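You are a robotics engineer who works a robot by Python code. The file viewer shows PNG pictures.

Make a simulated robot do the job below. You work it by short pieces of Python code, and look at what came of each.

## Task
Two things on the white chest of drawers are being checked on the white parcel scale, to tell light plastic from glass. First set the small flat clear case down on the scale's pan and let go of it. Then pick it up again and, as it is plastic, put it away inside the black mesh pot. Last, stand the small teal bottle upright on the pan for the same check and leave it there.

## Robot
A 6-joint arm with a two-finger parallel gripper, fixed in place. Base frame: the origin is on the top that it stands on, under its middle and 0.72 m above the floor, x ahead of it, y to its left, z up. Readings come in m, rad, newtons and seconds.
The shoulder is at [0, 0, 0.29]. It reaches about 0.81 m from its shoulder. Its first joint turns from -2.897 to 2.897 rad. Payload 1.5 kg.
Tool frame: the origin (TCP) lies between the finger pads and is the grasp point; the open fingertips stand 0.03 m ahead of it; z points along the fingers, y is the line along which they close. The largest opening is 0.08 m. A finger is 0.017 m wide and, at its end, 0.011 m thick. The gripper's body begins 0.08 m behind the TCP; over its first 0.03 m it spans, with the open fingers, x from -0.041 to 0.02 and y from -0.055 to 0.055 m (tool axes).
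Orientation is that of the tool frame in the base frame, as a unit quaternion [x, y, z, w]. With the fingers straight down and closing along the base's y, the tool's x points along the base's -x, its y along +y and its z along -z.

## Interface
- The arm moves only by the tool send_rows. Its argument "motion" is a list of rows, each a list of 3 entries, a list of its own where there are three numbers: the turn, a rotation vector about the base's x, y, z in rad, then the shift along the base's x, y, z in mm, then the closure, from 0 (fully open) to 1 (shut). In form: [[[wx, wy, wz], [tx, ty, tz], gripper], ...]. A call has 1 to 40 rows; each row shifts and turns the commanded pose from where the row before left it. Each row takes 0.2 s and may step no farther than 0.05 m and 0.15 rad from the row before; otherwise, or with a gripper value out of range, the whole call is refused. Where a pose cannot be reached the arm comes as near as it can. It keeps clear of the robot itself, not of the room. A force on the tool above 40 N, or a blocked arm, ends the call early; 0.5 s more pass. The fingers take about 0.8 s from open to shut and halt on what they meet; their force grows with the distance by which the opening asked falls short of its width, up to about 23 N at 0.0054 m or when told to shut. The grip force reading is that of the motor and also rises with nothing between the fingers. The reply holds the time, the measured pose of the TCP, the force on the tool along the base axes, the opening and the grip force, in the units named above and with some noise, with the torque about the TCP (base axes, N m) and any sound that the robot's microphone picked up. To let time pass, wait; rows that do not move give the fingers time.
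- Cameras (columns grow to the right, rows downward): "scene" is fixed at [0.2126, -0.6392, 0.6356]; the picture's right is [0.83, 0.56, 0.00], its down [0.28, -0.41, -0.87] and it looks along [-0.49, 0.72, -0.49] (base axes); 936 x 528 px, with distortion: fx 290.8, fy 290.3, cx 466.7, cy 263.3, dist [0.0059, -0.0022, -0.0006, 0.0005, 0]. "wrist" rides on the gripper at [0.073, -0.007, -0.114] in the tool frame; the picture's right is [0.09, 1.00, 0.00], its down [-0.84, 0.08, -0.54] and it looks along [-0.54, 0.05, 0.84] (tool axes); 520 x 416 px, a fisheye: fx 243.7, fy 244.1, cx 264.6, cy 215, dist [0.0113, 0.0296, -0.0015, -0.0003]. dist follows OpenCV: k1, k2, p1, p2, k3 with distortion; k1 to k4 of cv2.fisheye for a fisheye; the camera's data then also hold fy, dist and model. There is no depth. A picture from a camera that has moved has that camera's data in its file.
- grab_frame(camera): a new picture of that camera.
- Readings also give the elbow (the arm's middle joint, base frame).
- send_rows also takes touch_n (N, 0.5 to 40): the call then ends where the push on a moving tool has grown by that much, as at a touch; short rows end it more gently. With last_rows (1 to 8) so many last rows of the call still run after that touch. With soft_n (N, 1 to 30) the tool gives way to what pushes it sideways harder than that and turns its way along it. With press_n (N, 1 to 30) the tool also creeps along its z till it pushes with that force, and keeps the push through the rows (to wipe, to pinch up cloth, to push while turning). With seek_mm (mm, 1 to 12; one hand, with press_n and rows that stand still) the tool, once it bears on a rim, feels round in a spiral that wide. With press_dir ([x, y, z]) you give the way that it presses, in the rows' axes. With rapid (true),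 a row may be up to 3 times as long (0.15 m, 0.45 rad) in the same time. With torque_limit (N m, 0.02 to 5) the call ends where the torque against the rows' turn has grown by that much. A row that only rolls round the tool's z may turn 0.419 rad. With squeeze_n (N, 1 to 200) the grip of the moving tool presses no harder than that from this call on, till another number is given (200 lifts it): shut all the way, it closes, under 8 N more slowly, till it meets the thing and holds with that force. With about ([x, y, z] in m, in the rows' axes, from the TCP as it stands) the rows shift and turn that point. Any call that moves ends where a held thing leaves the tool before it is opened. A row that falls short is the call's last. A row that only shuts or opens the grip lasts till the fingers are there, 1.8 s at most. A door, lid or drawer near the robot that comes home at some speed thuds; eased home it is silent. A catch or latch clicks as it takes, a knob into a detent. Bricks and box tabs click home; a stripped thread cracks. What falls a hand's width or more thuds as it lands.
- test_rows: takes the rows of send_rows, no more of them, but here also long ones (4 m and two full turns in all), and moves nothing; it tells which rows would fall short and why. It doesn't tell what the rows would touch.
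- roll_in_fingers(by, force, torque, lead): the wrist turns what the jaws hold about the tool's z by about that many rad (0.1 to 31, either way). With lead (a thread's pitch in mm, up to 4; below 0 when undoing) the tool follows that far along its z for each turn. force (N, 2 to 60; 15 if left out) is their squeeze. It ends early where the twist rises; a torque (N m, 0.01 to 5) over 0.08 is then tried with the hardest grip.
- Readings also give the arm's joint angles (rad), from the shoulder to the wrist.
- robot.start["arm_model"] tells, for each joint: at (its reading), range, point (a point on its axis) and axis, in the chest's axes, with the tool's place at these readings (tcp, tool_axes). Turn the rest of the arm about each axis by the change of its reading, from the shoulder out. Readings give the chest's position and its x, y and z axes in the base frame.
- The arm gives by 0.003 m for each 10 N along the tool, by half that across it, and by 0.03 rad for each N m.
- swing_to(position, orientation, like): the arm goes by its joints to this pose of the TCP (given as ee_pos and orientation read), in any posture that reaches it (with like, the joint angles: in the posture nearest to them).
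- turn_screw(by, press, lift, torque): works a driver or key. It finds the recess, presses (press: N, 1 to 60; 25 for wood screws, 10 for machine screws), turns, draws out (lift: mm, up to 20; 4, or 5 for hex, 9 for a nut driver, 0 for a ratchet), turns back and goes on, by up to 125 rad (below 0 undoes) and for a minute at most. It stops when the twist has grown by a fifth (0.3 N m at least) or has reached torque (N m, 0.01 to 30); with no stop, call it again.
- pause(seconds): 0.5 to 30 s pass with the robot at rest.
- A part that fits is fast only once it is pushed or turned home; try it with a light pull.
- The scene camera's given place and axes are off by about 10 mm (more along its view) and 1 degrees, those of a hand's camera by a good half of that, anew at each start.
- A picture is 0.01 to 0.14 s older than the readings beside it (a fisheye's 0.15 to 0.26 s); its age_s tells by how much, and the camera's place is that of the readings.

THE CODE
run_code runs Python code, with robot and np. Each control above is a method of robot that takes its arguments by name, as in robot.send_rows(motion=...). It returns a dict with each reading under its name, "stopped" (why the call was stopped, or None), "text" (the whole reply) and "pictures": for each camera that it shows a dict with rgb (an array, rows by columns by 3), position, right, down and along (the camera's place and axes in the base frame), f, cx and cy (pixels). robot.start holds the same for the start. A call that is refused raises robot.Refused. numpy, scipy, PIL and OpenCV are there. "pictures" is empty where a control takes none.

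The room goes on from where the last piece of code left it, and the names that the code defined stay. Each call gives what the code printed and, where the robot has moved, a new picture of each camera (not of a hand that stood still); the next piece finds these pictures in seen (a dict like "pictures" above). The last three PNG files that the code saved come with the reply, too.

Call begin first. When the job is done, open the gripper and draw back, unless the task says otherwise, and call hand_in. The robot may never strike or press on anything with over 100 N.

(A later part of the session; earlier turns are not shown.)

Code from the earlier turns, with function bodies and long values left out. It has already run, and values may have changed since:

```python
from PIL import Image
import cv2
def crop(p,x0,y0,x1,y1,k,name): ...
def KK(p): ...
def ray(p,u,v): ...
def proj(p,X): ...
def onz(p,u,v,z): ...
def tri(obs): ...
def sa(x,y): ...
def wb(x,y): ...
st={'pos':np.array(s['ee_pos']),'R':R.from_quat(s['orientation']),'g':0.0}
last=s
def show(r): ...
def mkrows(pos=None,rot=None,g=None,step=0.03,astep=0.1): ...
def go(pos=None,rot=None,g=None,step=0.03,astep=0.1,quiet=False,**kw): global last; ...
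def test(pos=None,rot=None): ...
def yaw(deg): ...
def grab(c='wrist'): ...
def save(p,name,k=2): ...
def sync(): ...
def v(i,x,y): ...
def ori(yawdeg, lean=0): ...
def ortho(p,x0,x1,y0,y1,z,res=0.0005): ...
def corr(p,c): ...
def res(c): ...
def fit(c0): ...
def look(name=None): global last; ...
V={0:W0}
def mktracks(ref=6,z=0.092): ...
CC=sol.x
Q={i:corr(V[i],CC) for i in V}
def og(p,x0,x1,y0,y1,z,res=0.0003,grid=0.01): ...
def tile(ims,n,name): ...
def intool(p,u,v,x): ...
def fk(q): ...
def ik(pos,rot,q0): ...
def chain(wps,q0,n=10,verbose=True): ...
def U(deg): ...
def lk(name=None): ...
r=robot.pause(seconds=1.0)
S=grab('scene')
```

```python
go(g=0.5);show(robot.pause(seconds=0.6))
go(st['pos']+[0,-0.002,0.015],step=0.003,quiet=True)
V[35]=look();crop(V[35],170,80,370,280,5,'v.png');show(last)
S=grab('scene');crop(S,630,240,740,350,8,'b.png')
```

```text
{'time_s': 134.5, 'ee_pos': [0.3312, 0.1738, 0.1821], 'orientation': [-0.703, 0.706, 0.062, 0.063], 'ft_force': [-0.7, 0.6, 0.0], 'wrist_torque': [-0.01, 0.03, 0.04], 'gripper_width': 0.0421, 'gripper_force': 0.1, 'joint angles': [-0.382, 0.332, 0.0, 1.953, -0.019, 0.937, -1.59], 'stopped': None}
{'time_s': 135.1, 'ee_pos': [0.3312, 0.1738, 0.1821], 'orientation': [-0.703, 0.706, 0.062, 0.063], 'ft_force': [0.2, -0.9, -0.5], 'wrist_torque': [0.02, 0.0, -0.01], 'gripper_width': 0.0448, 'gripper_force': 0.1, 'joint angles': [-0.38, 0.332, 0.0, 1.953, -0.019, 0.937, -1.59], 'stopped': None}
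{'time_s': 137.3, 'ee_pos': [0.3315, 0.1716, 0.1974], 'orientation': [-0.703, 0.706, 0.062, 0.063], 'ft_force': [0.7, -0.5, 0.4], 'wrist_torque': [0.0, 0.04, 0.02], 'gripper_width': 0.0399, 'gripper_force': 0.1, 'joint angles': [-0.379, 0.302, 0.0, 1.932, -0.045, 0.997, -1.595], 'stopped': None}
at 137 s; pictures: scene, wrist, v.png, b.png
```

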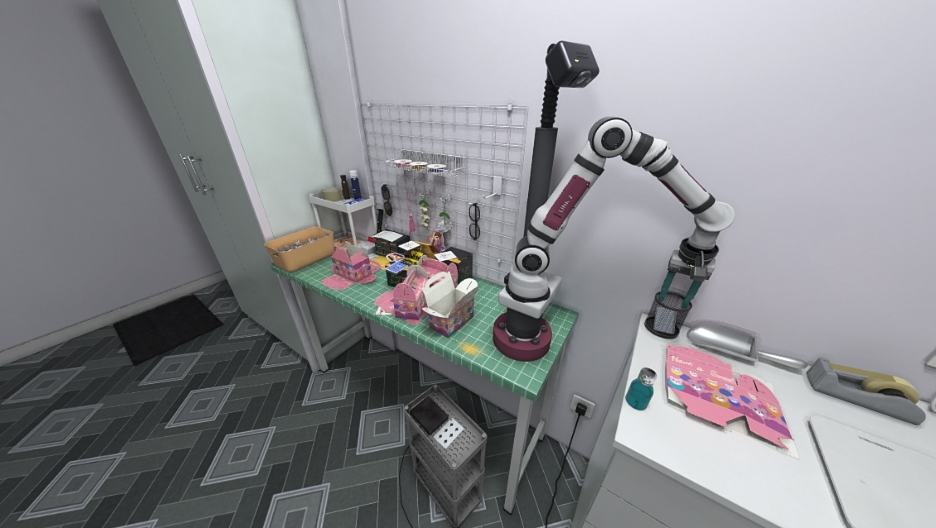

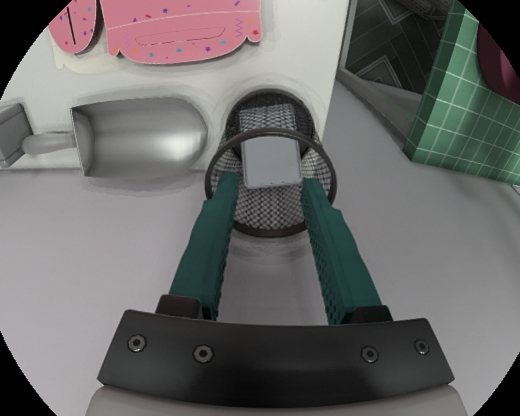

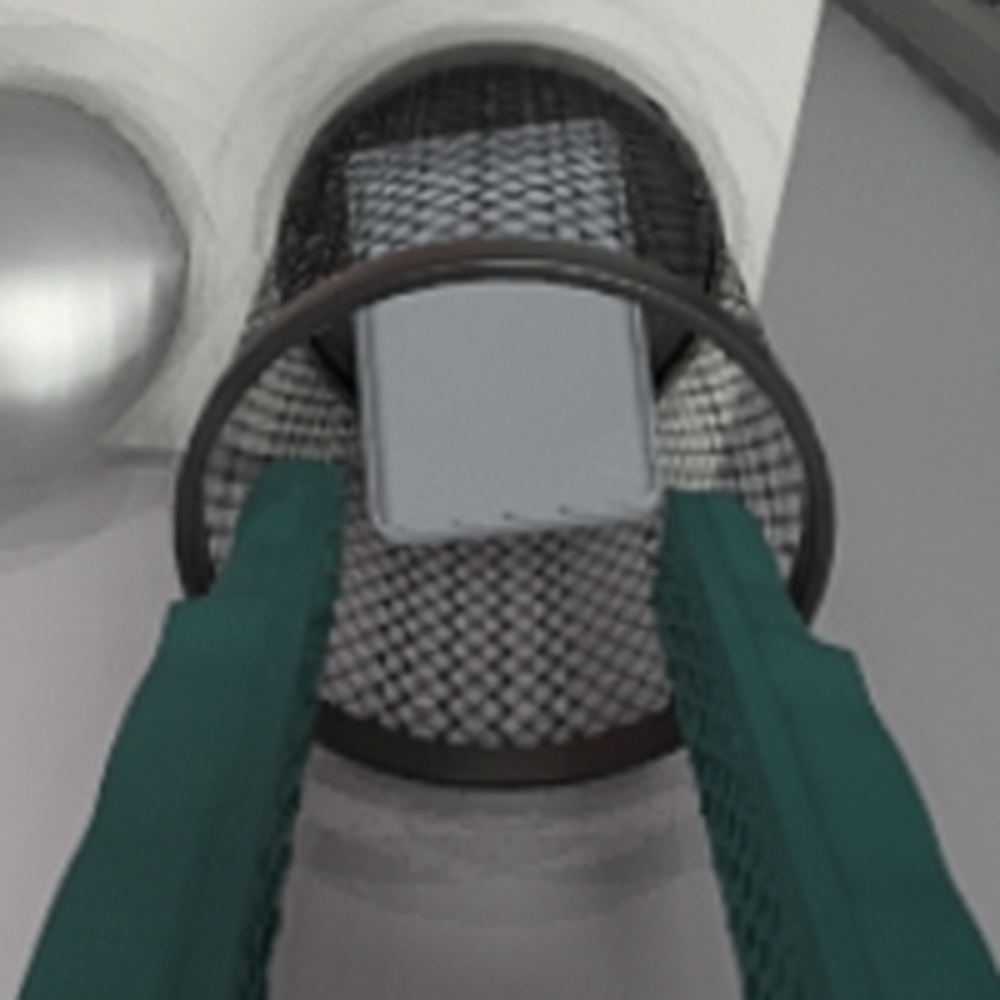

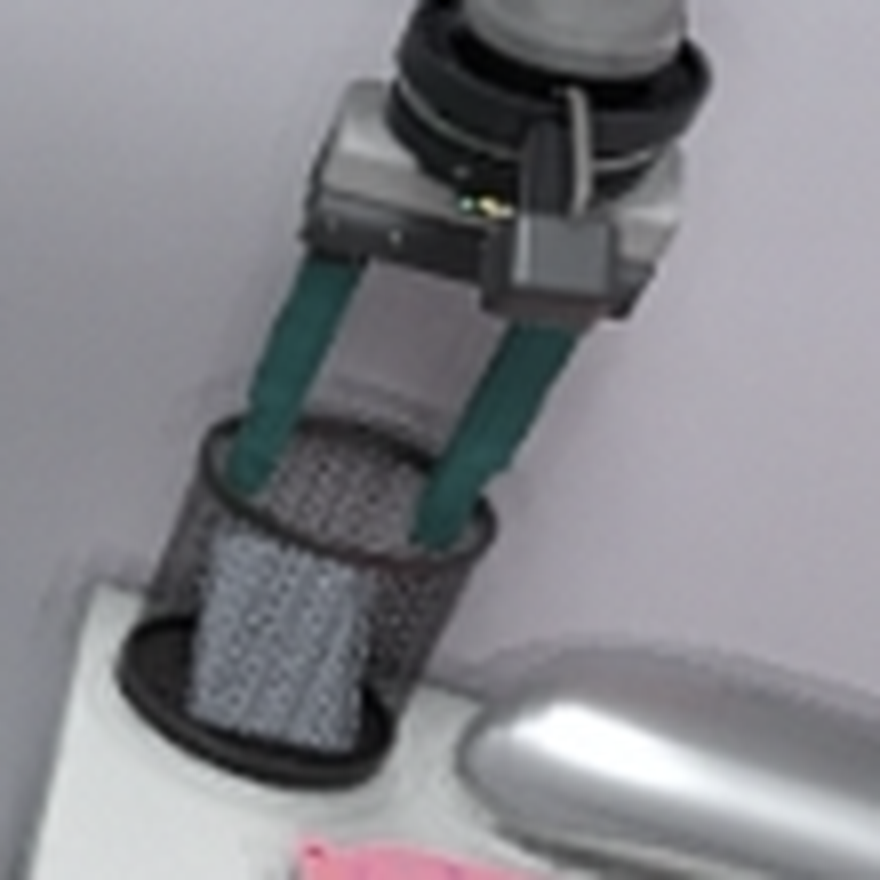

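```python
go(st['pos']+[0,-0.004,0.06],step=0.012,quiet=True)
B=np.array([0.303,-0.116,0]);HB=80
PB=B-0.0085*U(HB)
wps=[([0.35,0.02,0.27],ori(90,0)),([0.35,-0.06,0.27],ori(-20,0)),([0.31,-0.17,0.25],ori(HB-180,-45)),(PB-0.06*U(HB)+[0,0,0.177],ori(HB-180,-45)),(PB+[0,0,0.117],ori(HB-180,-45)),(PB+[0,0,0.2],ori(HB-180,-45)),([0.5,-0.1,0.2],ori(20-180,-45)),([0.66,-0.067,0.2],ori(20-180,-45)),([0.66,-0.067,0.137],ori(20-180,-45))]
chain(wps,last['joint angles'])
st['g']=0.5
for i,(pos,rot) in enumerate(wps[:4]):
    r=go(pos,rot,g=0.5 if i==0 else 0.2,step=0.02,astep=0.1,quiet=True)
    assert not r['stopped']
V[40]=look('v.png');Q[40]=corr(V[40],CC);show(last)
```

```text
[-0.06  0.18  0.    1.81 -0.38  1.36 -1.9 ] err 0.0000 jump 0.03 j5 [-0.38 -0.17] j7 [-1.9  -1.65] j4 [1.81 1.84] wrist [0.35  0.02  0.495]
[ 0.17  0.19  0.    1.79 -0.39  1.37 -0.21] err 0.0000 jump 0.17 j5 [-0.39 -0.38] j7 [-1.73 -0.21] j4 [1.79 1.81] wrist [ 0.35  -0.06   0.495]
[ 0.86  0.54  0.    1.6  -0.03  1.91  0.1 ] err 0.0000 jump 0.07 j5 [-0.34 -0.03] j7 [-0.2  0.1] j4 [1.6  1.76] wrist [ 0.282 -0.327  0.409]
[0.91 0.66 0.   1.68 0.04 1.7  0.05] err 0.0000 jump 0.02 j5 [-0.03  0.04] j7 [0.05 0.09] j4 [1.61 1.68] wrist [ 0.263 -0.34   0.336]
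[0.8  0.72 0.   1.87 0.27 1.39 0.09] err 0.0000 jump 0.03 j5 [0.06 0.27] j7 [0.06 0.09] j4 [1.7  1.87] wrist [ 0.274 -0.281  0.276]
[0.8  0.52 0.   1.85 0.14 1.62 0.14] err 0.0000 jump 0.03 j5 [0.14 0.26] j7 [0.09 0.14] j4 [1.85 1.87] wrist [ 0.274 -0.281  0.359]
[0.41 0.49 0.   1.89 1.18 0.61 1.09] err 0.0000 jump 0.12 j5 [0.24 1.18] j7 [0.24 1.09] j4 [1.85 1.92] wrist [ 0.35  -0.154  0.359]
[0.23 0.92 0.   1.07 0.6  0.68 1.85] err 0.0000 jump 0.11 j5 [0.6  1.15] j7 [1.15 1.85] j4 [1.07 1.83] wrist [ 0.51  -0.121  0.359]
[0.23 1.03 0.   1.11 0.8  0.58 1.67] err 0.0000 jump 0.02 j5 [0.62 0.8 ] j7 [1.67 1.83] j4 [1.08 1.11] wrist [ 0.51  -0.121  0.296]
{'time_s': 151.1, 'ee_pos': [0.292, -0.1814, 0.177], 'orientation': [0.707, 0.594, 0.295, -0.247], 'ft_force': [0.0, -0.2, 0.3], 'wrist_torque': [-0.03, -0.01, -0.01], 'gripper_width': 0.0636, 'gripper_force': 0.1, 'joint angles': [0.909, 0.661, 0.0, 1.682, 0.042, 1.703, 0.047], 'stopped': None}
at 151 s; pictures: scene, wrist, v.png
```

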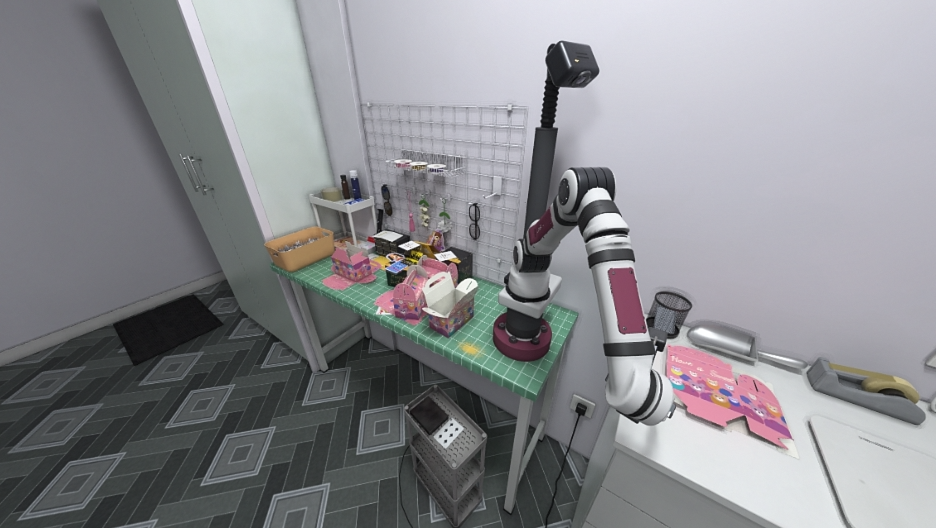

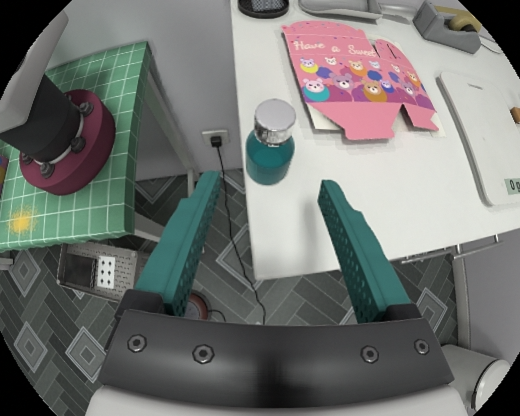

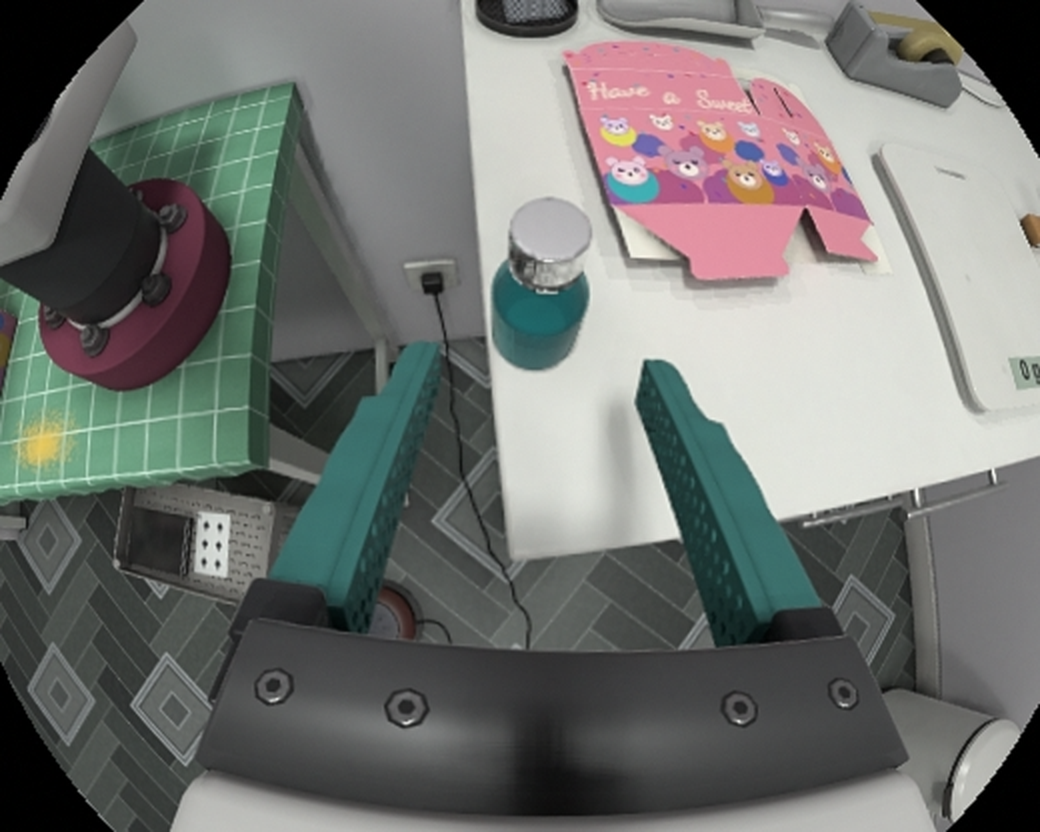

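```python
def ovl(p,rings,box,k=6):
    x0,y0,x1,y1=box
    im=np.array(Image.fromarray(p['rgb']).crop(box).resize(((x1-x0)*k,(y1-y0)*k),Image.LANCZOS))
    a=np.linspace(0,2*np.pi,40)
    for (x,y,z,r) in rings:
        uv=(proj(p,np.stack([x+r*np.cos(a),y+r*np.sin(a),z+0*a],1))+0.5-[x0,y0])*k
        for q in uv: cv2.circle(im,tuple(int(round(t)) for t in q),1,(255,0,0),-1)
    return im
rg=[(0.303,-0.116,0.08,0.0185),(0.303,-0.116,0.125,0.0185),(0.303,-0.116,0.169,0.013)]
tile([ovl(Q[40],rg,(220,85,320,195)),ovl(Q[8],rg,(220,185,320,295))],2,'a.png')
print(tri([(Q[40],550/2-.5,229/2-.5),(Q[8],541/2-.5,534/2-.5),(Q[0],*wb(150,228)[1:])]))
```

```text
(array([ 0.3002, -0.1136,  0.1707]), [np.float64(2.7), np.float64(4.8), np.float64(2.1)])
at 151 s; pictures: a.png
```

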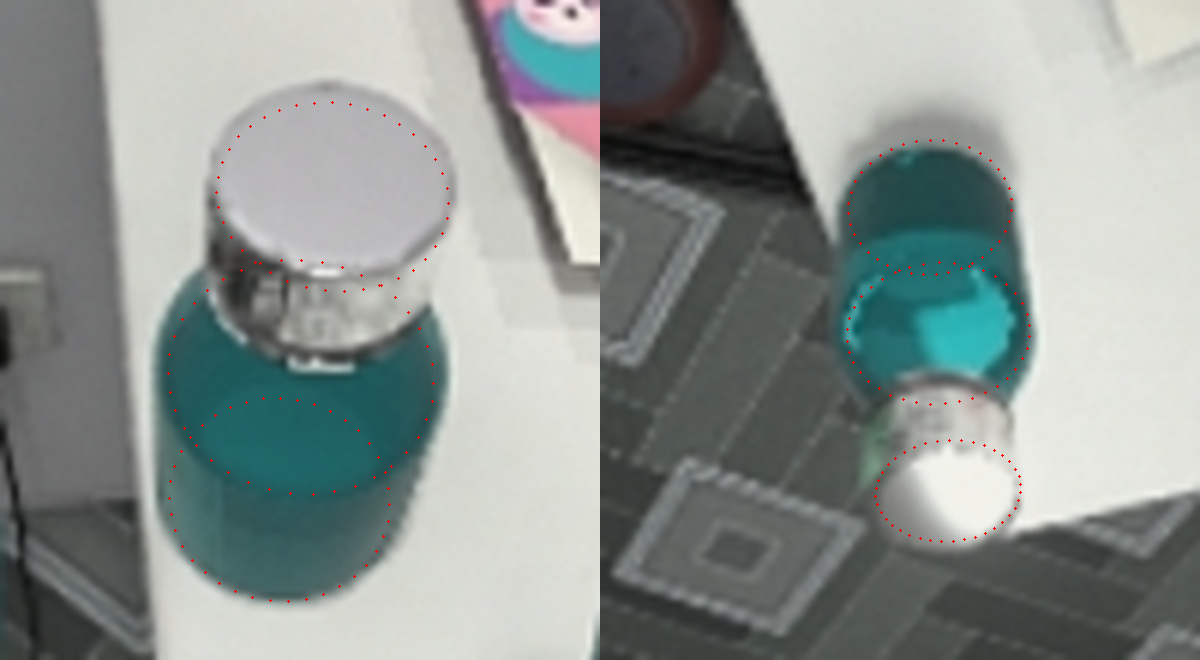

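```python
r=go(PB-0.02*U(HB)+[0,0,0.14],step=0.01,quiet=True)
r=go(PB+[0,0,0.12],step=0.004,quiet=True,touch_n=3)
V[41]=look('v.png');show(last)
```

```text
{'time_s': 155.3, 'ee_pos': [0.3004, -0.1217, 0.1192], 'orientation': [0.707, 0.594, 0.295, -0.247], 'ft_force': [0.3, 0.0, -1.0], 'wrist_torque': [0.0, 0.01, 0.0], 'gripper_width': 0.0636, 'gripper_force': 0.0, 'joint angles': [0.796, 0.702, 0.0, 1.88, 0.274, 1.4, 0.084], 'stopped': None}
at 155 s; pictures: scene, wrist, v.png
```

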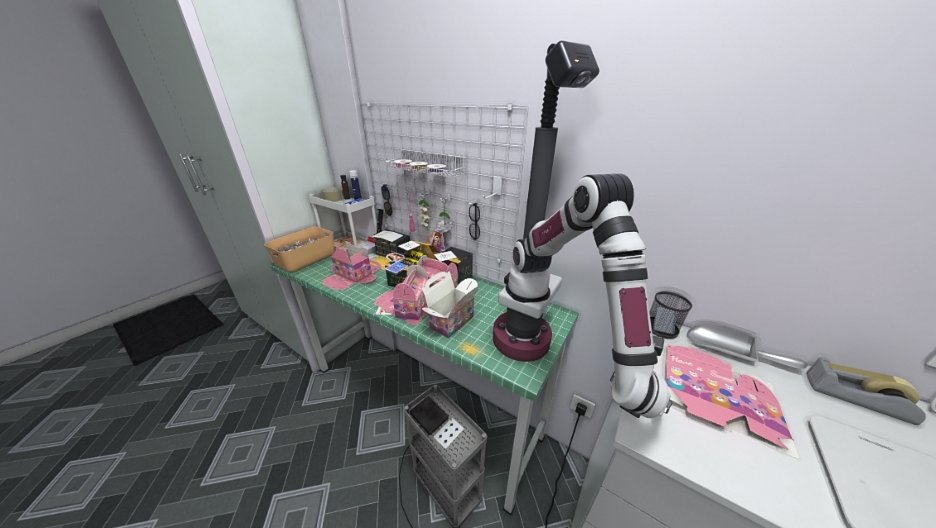

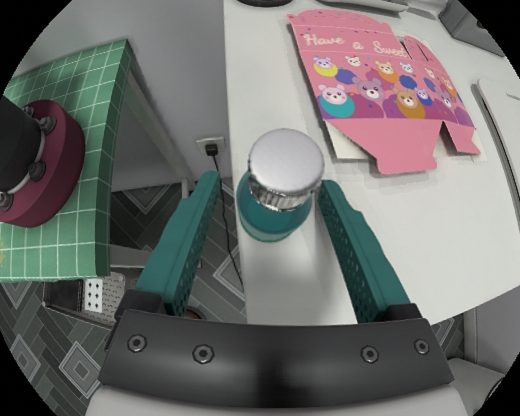

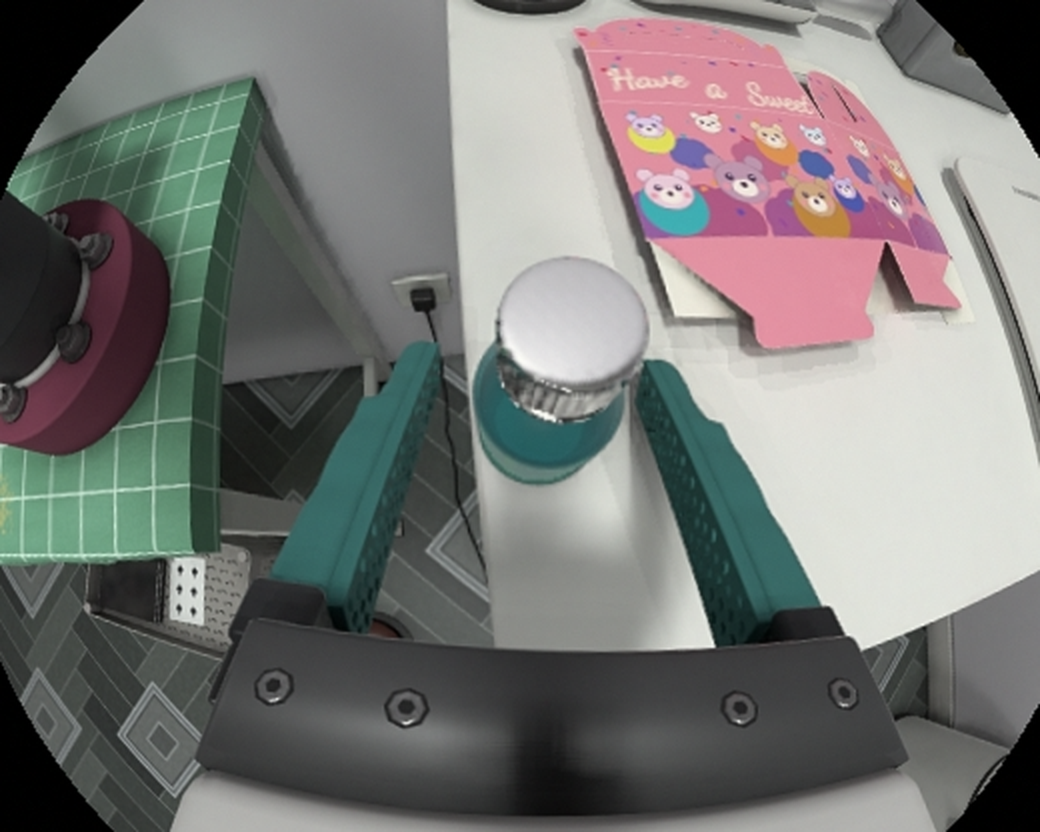

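```python
go(st['pos']+0.0015*U(HB-90),quiet=True)
r=go(g=1.0,squeeze_n=15)
p=lk('v0.png');show(last)
go(st['pos']+[0,0,0.03],step=0.006,quiet=True)
go(st['pos']+[0,0,0.05],step=0.012,quiet=True)
p=lk('v.png');show(last)
```

```text
{'time_s': 157.2, 'ee_pos': [0.3028, -0.1212, 0.1206], 'orientation': [0.706, 0.595, 0.294, -0.247], 'ft_force': [0.6, -0.1, -0.8], 'wrist_torque': [-0.02, 0.01, 0.03], 'gripper_width': 0.0395, 'gripper_force': 13.6, 'joint angles': [0.791, 0.705, 0.0, 1.874, 0.274, 1.4, 0.089], 'stopped': None}
{'time_s': 157.9, 'ee_pos': [0.3028, -0.1212, 0.1206], 'orientation': [0.706, 0.595, 0.294, -0.247], 'ft_force': [0.2, -0.8, 0.0], 'wrist_torque': [0.05, 0.0, 0.01], 'gripper_width': 0.0395, 'gripper_force': 13.8, 'joint angles': [0.791, 0.705, 0.0, 1.874, 0.274, 1.4, 0.089], 'stopped': None}
{'time_s': 161.4, 'ee_pos': [0.3034, -0.122, 0.1993], 'orientation': [0.706, 0.595, 0.293, -0.248], 'ft_force': [0.2, 0.1, -1.9], 'wrist_torque': [-0.03, -0.02, 0.04], 'gripper_width': 0.0395, 'gripper_force': 13.5, 'joint angles': [0.792, 0.515, 0.0, 1.848, 0.148, 1.62, 0.14], 'stopped': None}
at 161 s; pictures: scene, wrist, v0.png, v.png
```

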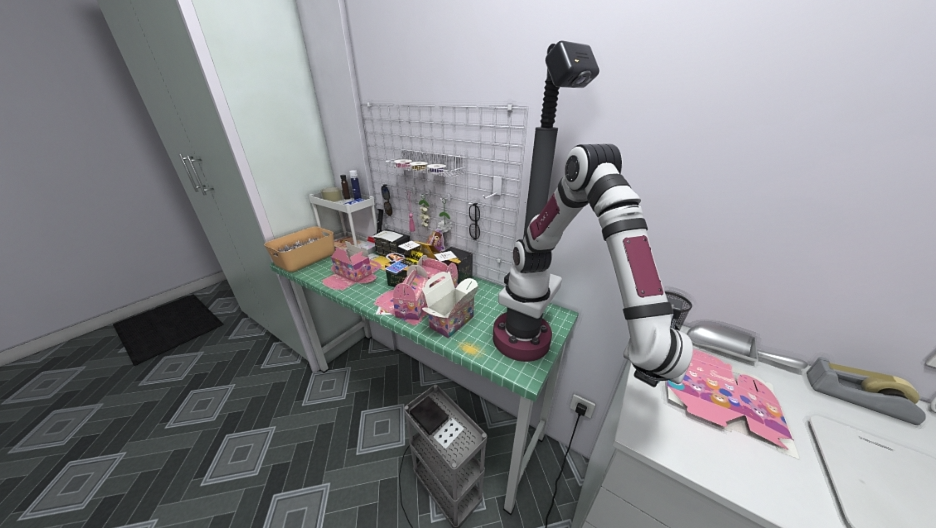

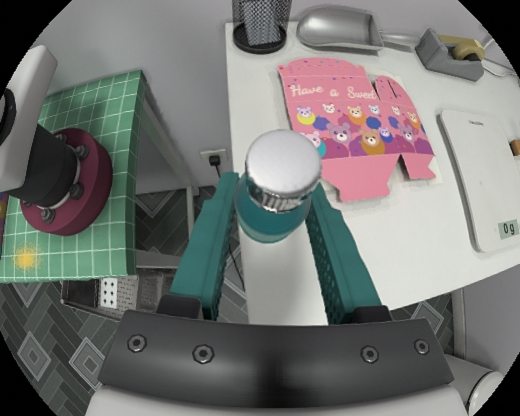

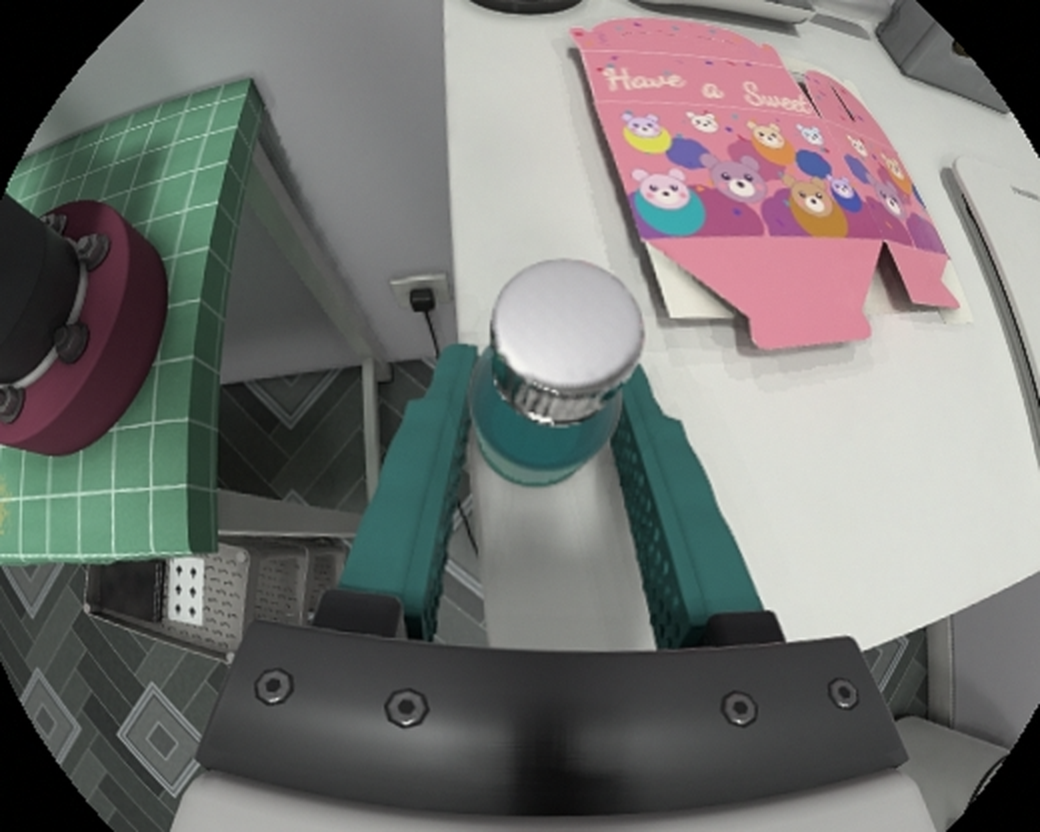

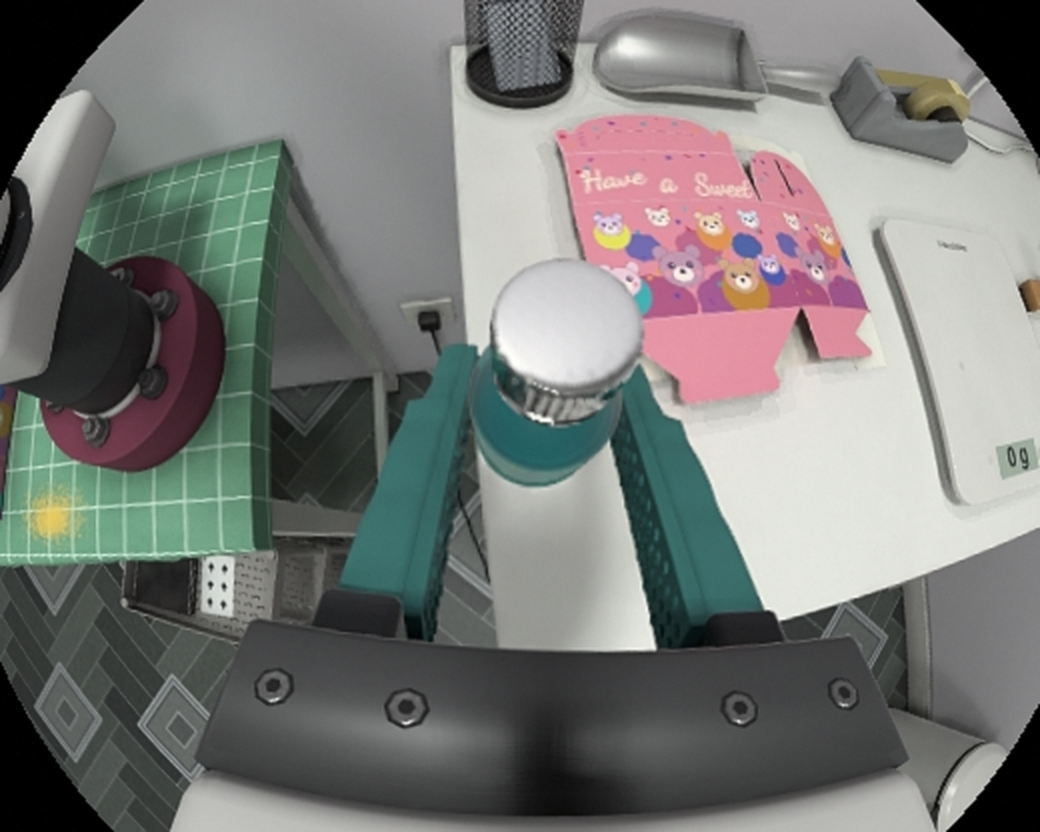

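```python
go([0.5,-0.10,0.2],ori(20-180,-45),step=0.015,astep=0.06,quiet=True)
PS=np.array([0.668,-0.066,0])-0.007*U(20)
go(PS+[0,0,0.19],step=0.015,quiet=True)
go(PS+[0,0,0.148],step=0.008,quiet=True)
p=lk('v0.png');show(last)
r=go(PS+[0,0,0.132],step=0.0005,touch_n=2.5)
p=lk('v.png');show(last)
```

```text
{'time_s': 170.4, 'ee_pos': [0.6601, -0.0645, 0.1461], 'orientation': [0.909, 0.162, 0.379, -0.067], 'ft_force': [-1.2, -0.3, -1.2], 'wrist_torque': [-0.02, 0.02, 0.02], 'gripper_width': 0.0395, 'gripper_force': 13.4, 'joint angles': [0.23, 1.004, 0.0, 1.114, 0.773, 0.59, 1.7], 'stopped': None}
time_s: 175.5
ee_pos: [0.6613, -0.0646, 0.1381]
orientation: [0.909, 0.162, 0.379, -0.068]
ft_force: [1.5, 1.0, 0.0]
wrist_torque: [0.01, 0.01, -0.04]
gripper_width: 0.0395
gripper_force: 13.1
joint angles: [0.23, 1.026, 0.0, 1.105, 0.798, 0.581, 1.677]
elbow: [0.2656, -0.0629, 0.4213]
joints allow a turn about the tool's z of: [1.222, -4.712]
chest position: [0.0006, 0.0002, 0.2914]
chest axes: [[1.0, 0.0, 0.0], [0.0, 1.0, 0.0], [0.0, 0.0, 1.0]]
stopped in row 23: the force on the tool changed by as much as was asked; the commanded pose now lies on the row's line, as far along as the tool got
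{'time_s': 176.2, 'ee_pos': [0.6613, -0.0646, 0.1381], 'orientation': [0.909, 0.162, 0.379, -0.068], 'ft_force': [-0.2, 1.2, 0.8], 'wrist_torque': [-0.01, 0.05, 0.0], 'gripper_width': 0.0395, 'gripper_force': 13.1, 'joint angles': [0.23, 1.026, 0.0, 1.105, 0.798, 0.581, 1.677], 'stopped': None}
at 176 s; pictures: scene, wrist, v0.png, v.png
```

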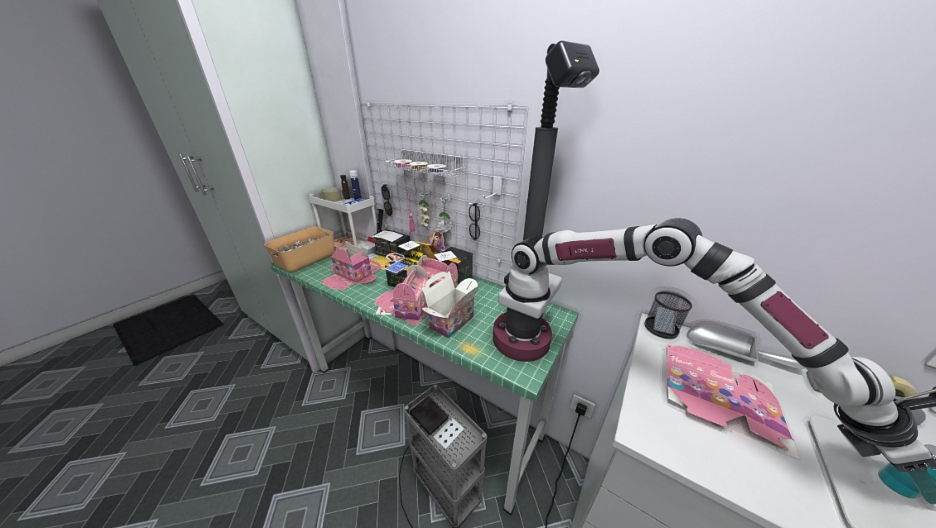

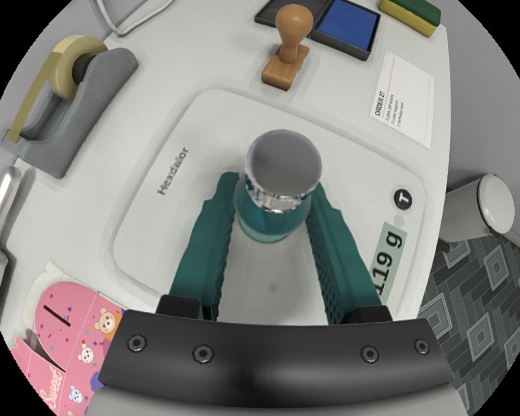

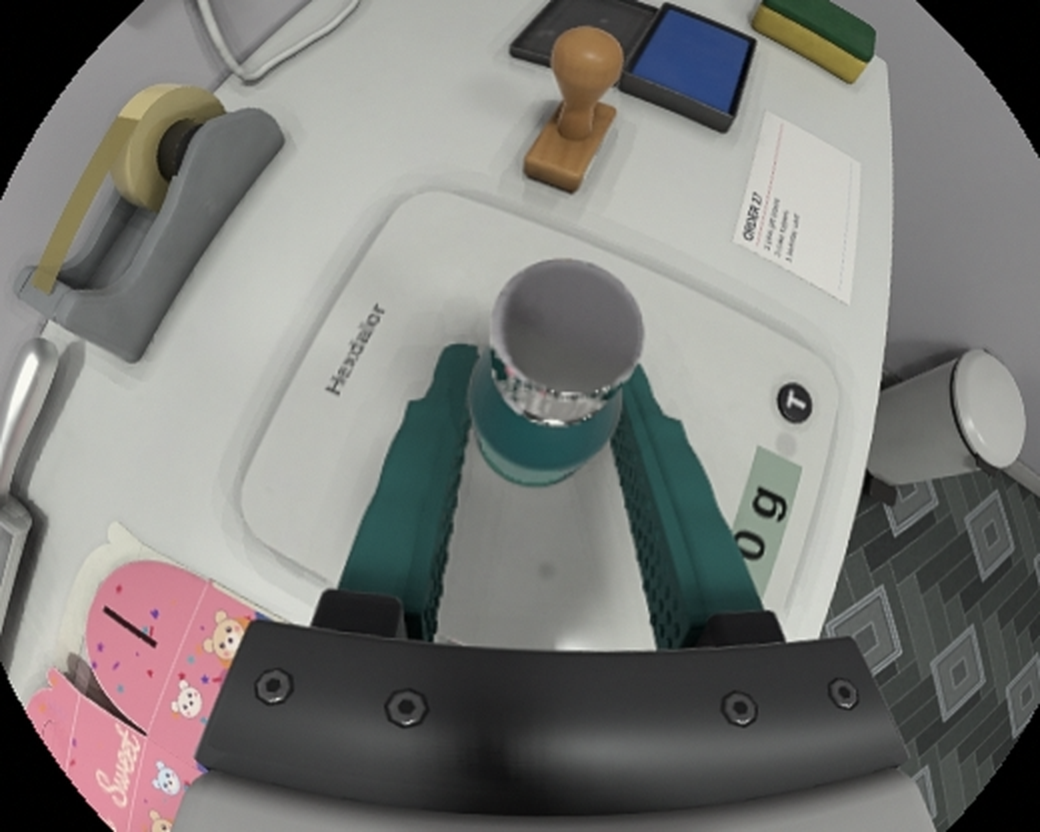

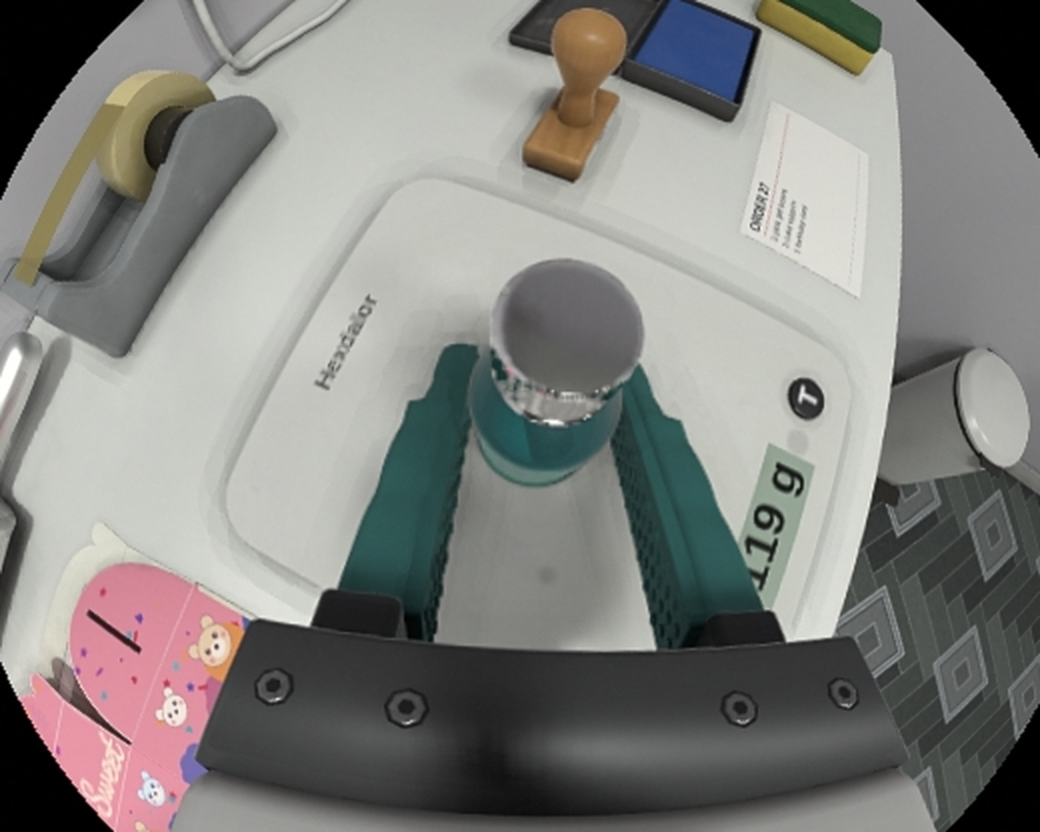

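```python
go(g=0.44,quiet=True);robot.pause(seconds=0.5)
go(g=0.0,quiet=True);robot.pause(seconds=0.6)
go(st['pos']-0.06*U(20)+[0,0,0.06],step=0.01,quiet=True)
go([0.50,-0.08,0.27],ori(-165,-35),step=0.02,quiet=True)
robot.pause(seconds=2)
V[50]=look('v.png');Q[50]=corr(V[50],CC);show(last)
S=grab('scene');crop(S,590,270,936,528,4,'a.png')
Image.fromarray(ovl(Q[50],[(0.668,-0.066,0.10,0.02),(0.668,-0.066,0.147,0.02),(0.668,-0.066,0.191,0.013)],(230,40,420,200))).save('b.png')
```

```text
{'time_s': 185.6, 'ee_pos': [0.497, -0.0797, 0.2707], 'orientation': [0.946, 0.124, 0.299, -0.037], 'ft_force': [-0.6, 0.3, 0.5], 'wrist_torque': [0.03, 0.0, 0.01], 'gripper_width': 0.0801, 'gripper_force': 0.1, 'joint angles': [0.293, 0.342, 0.0, 1.73, 0.372, 0.702, 2.021], 'stopped': None}
at 186 s; pictures: scene, wrist, v.png, a.png, b.png
```

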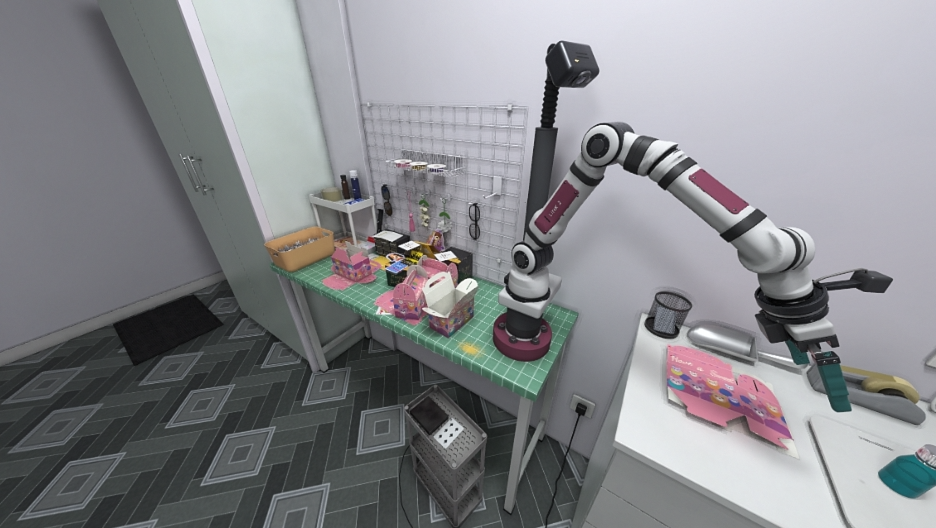

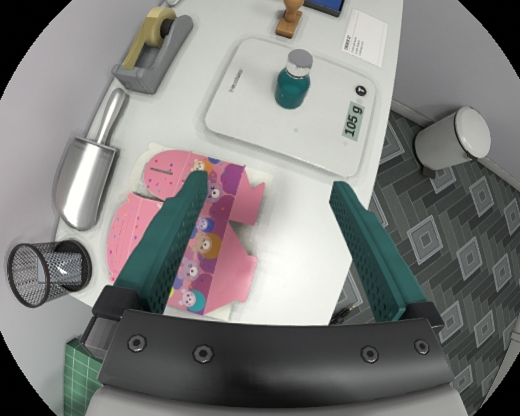

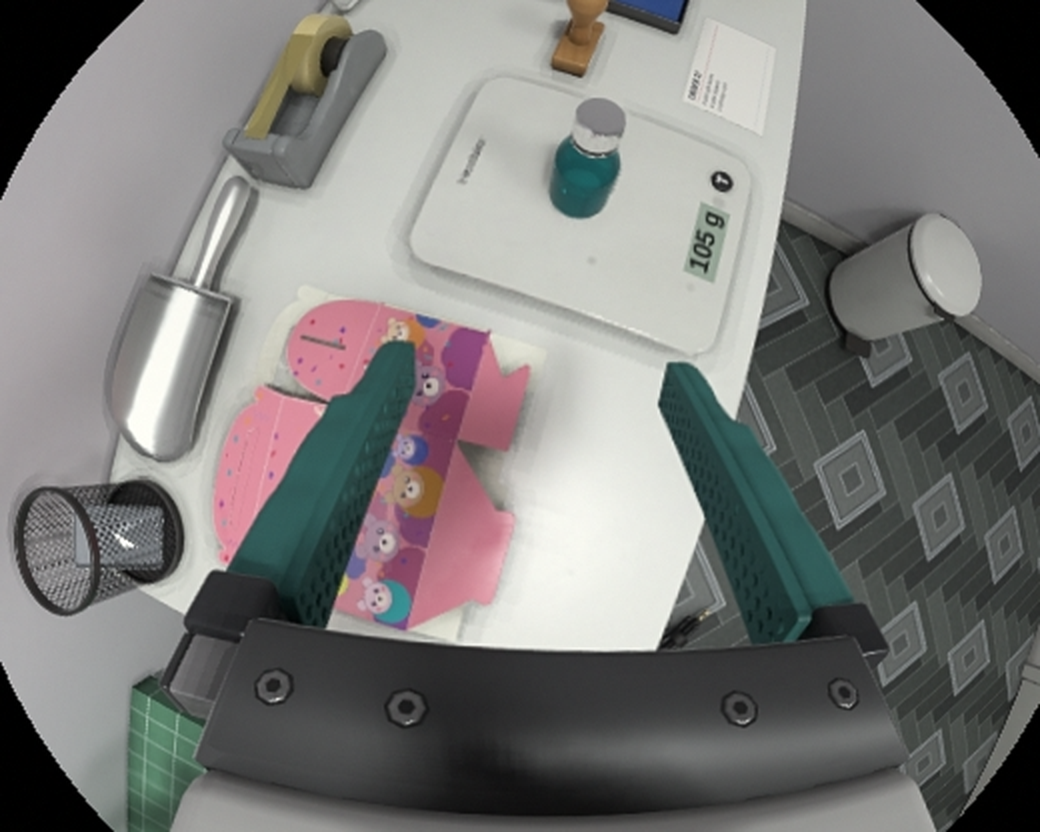

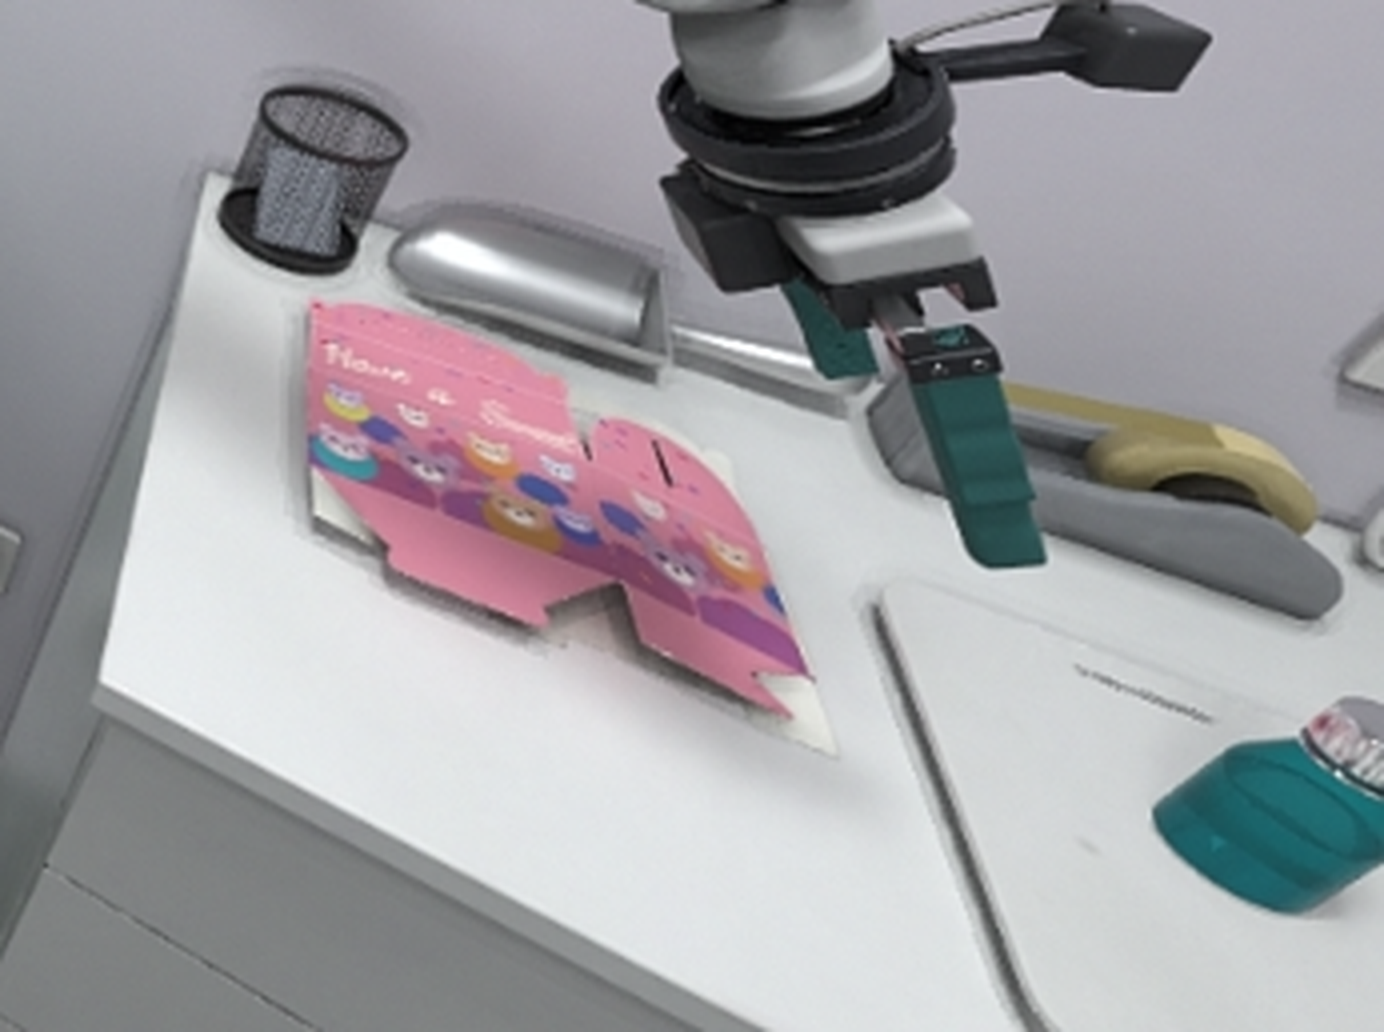

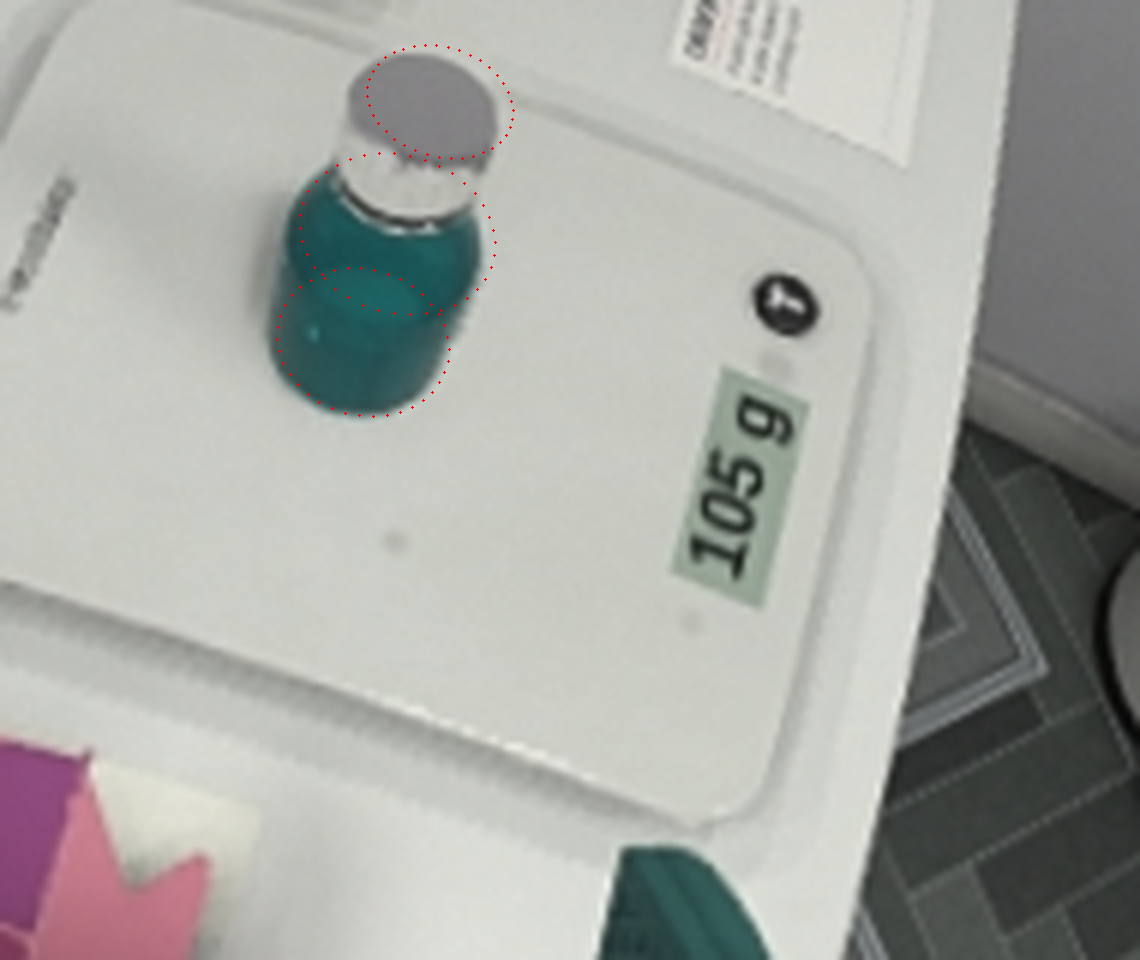

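Request:
hand_in()

```text
Handed in.
```

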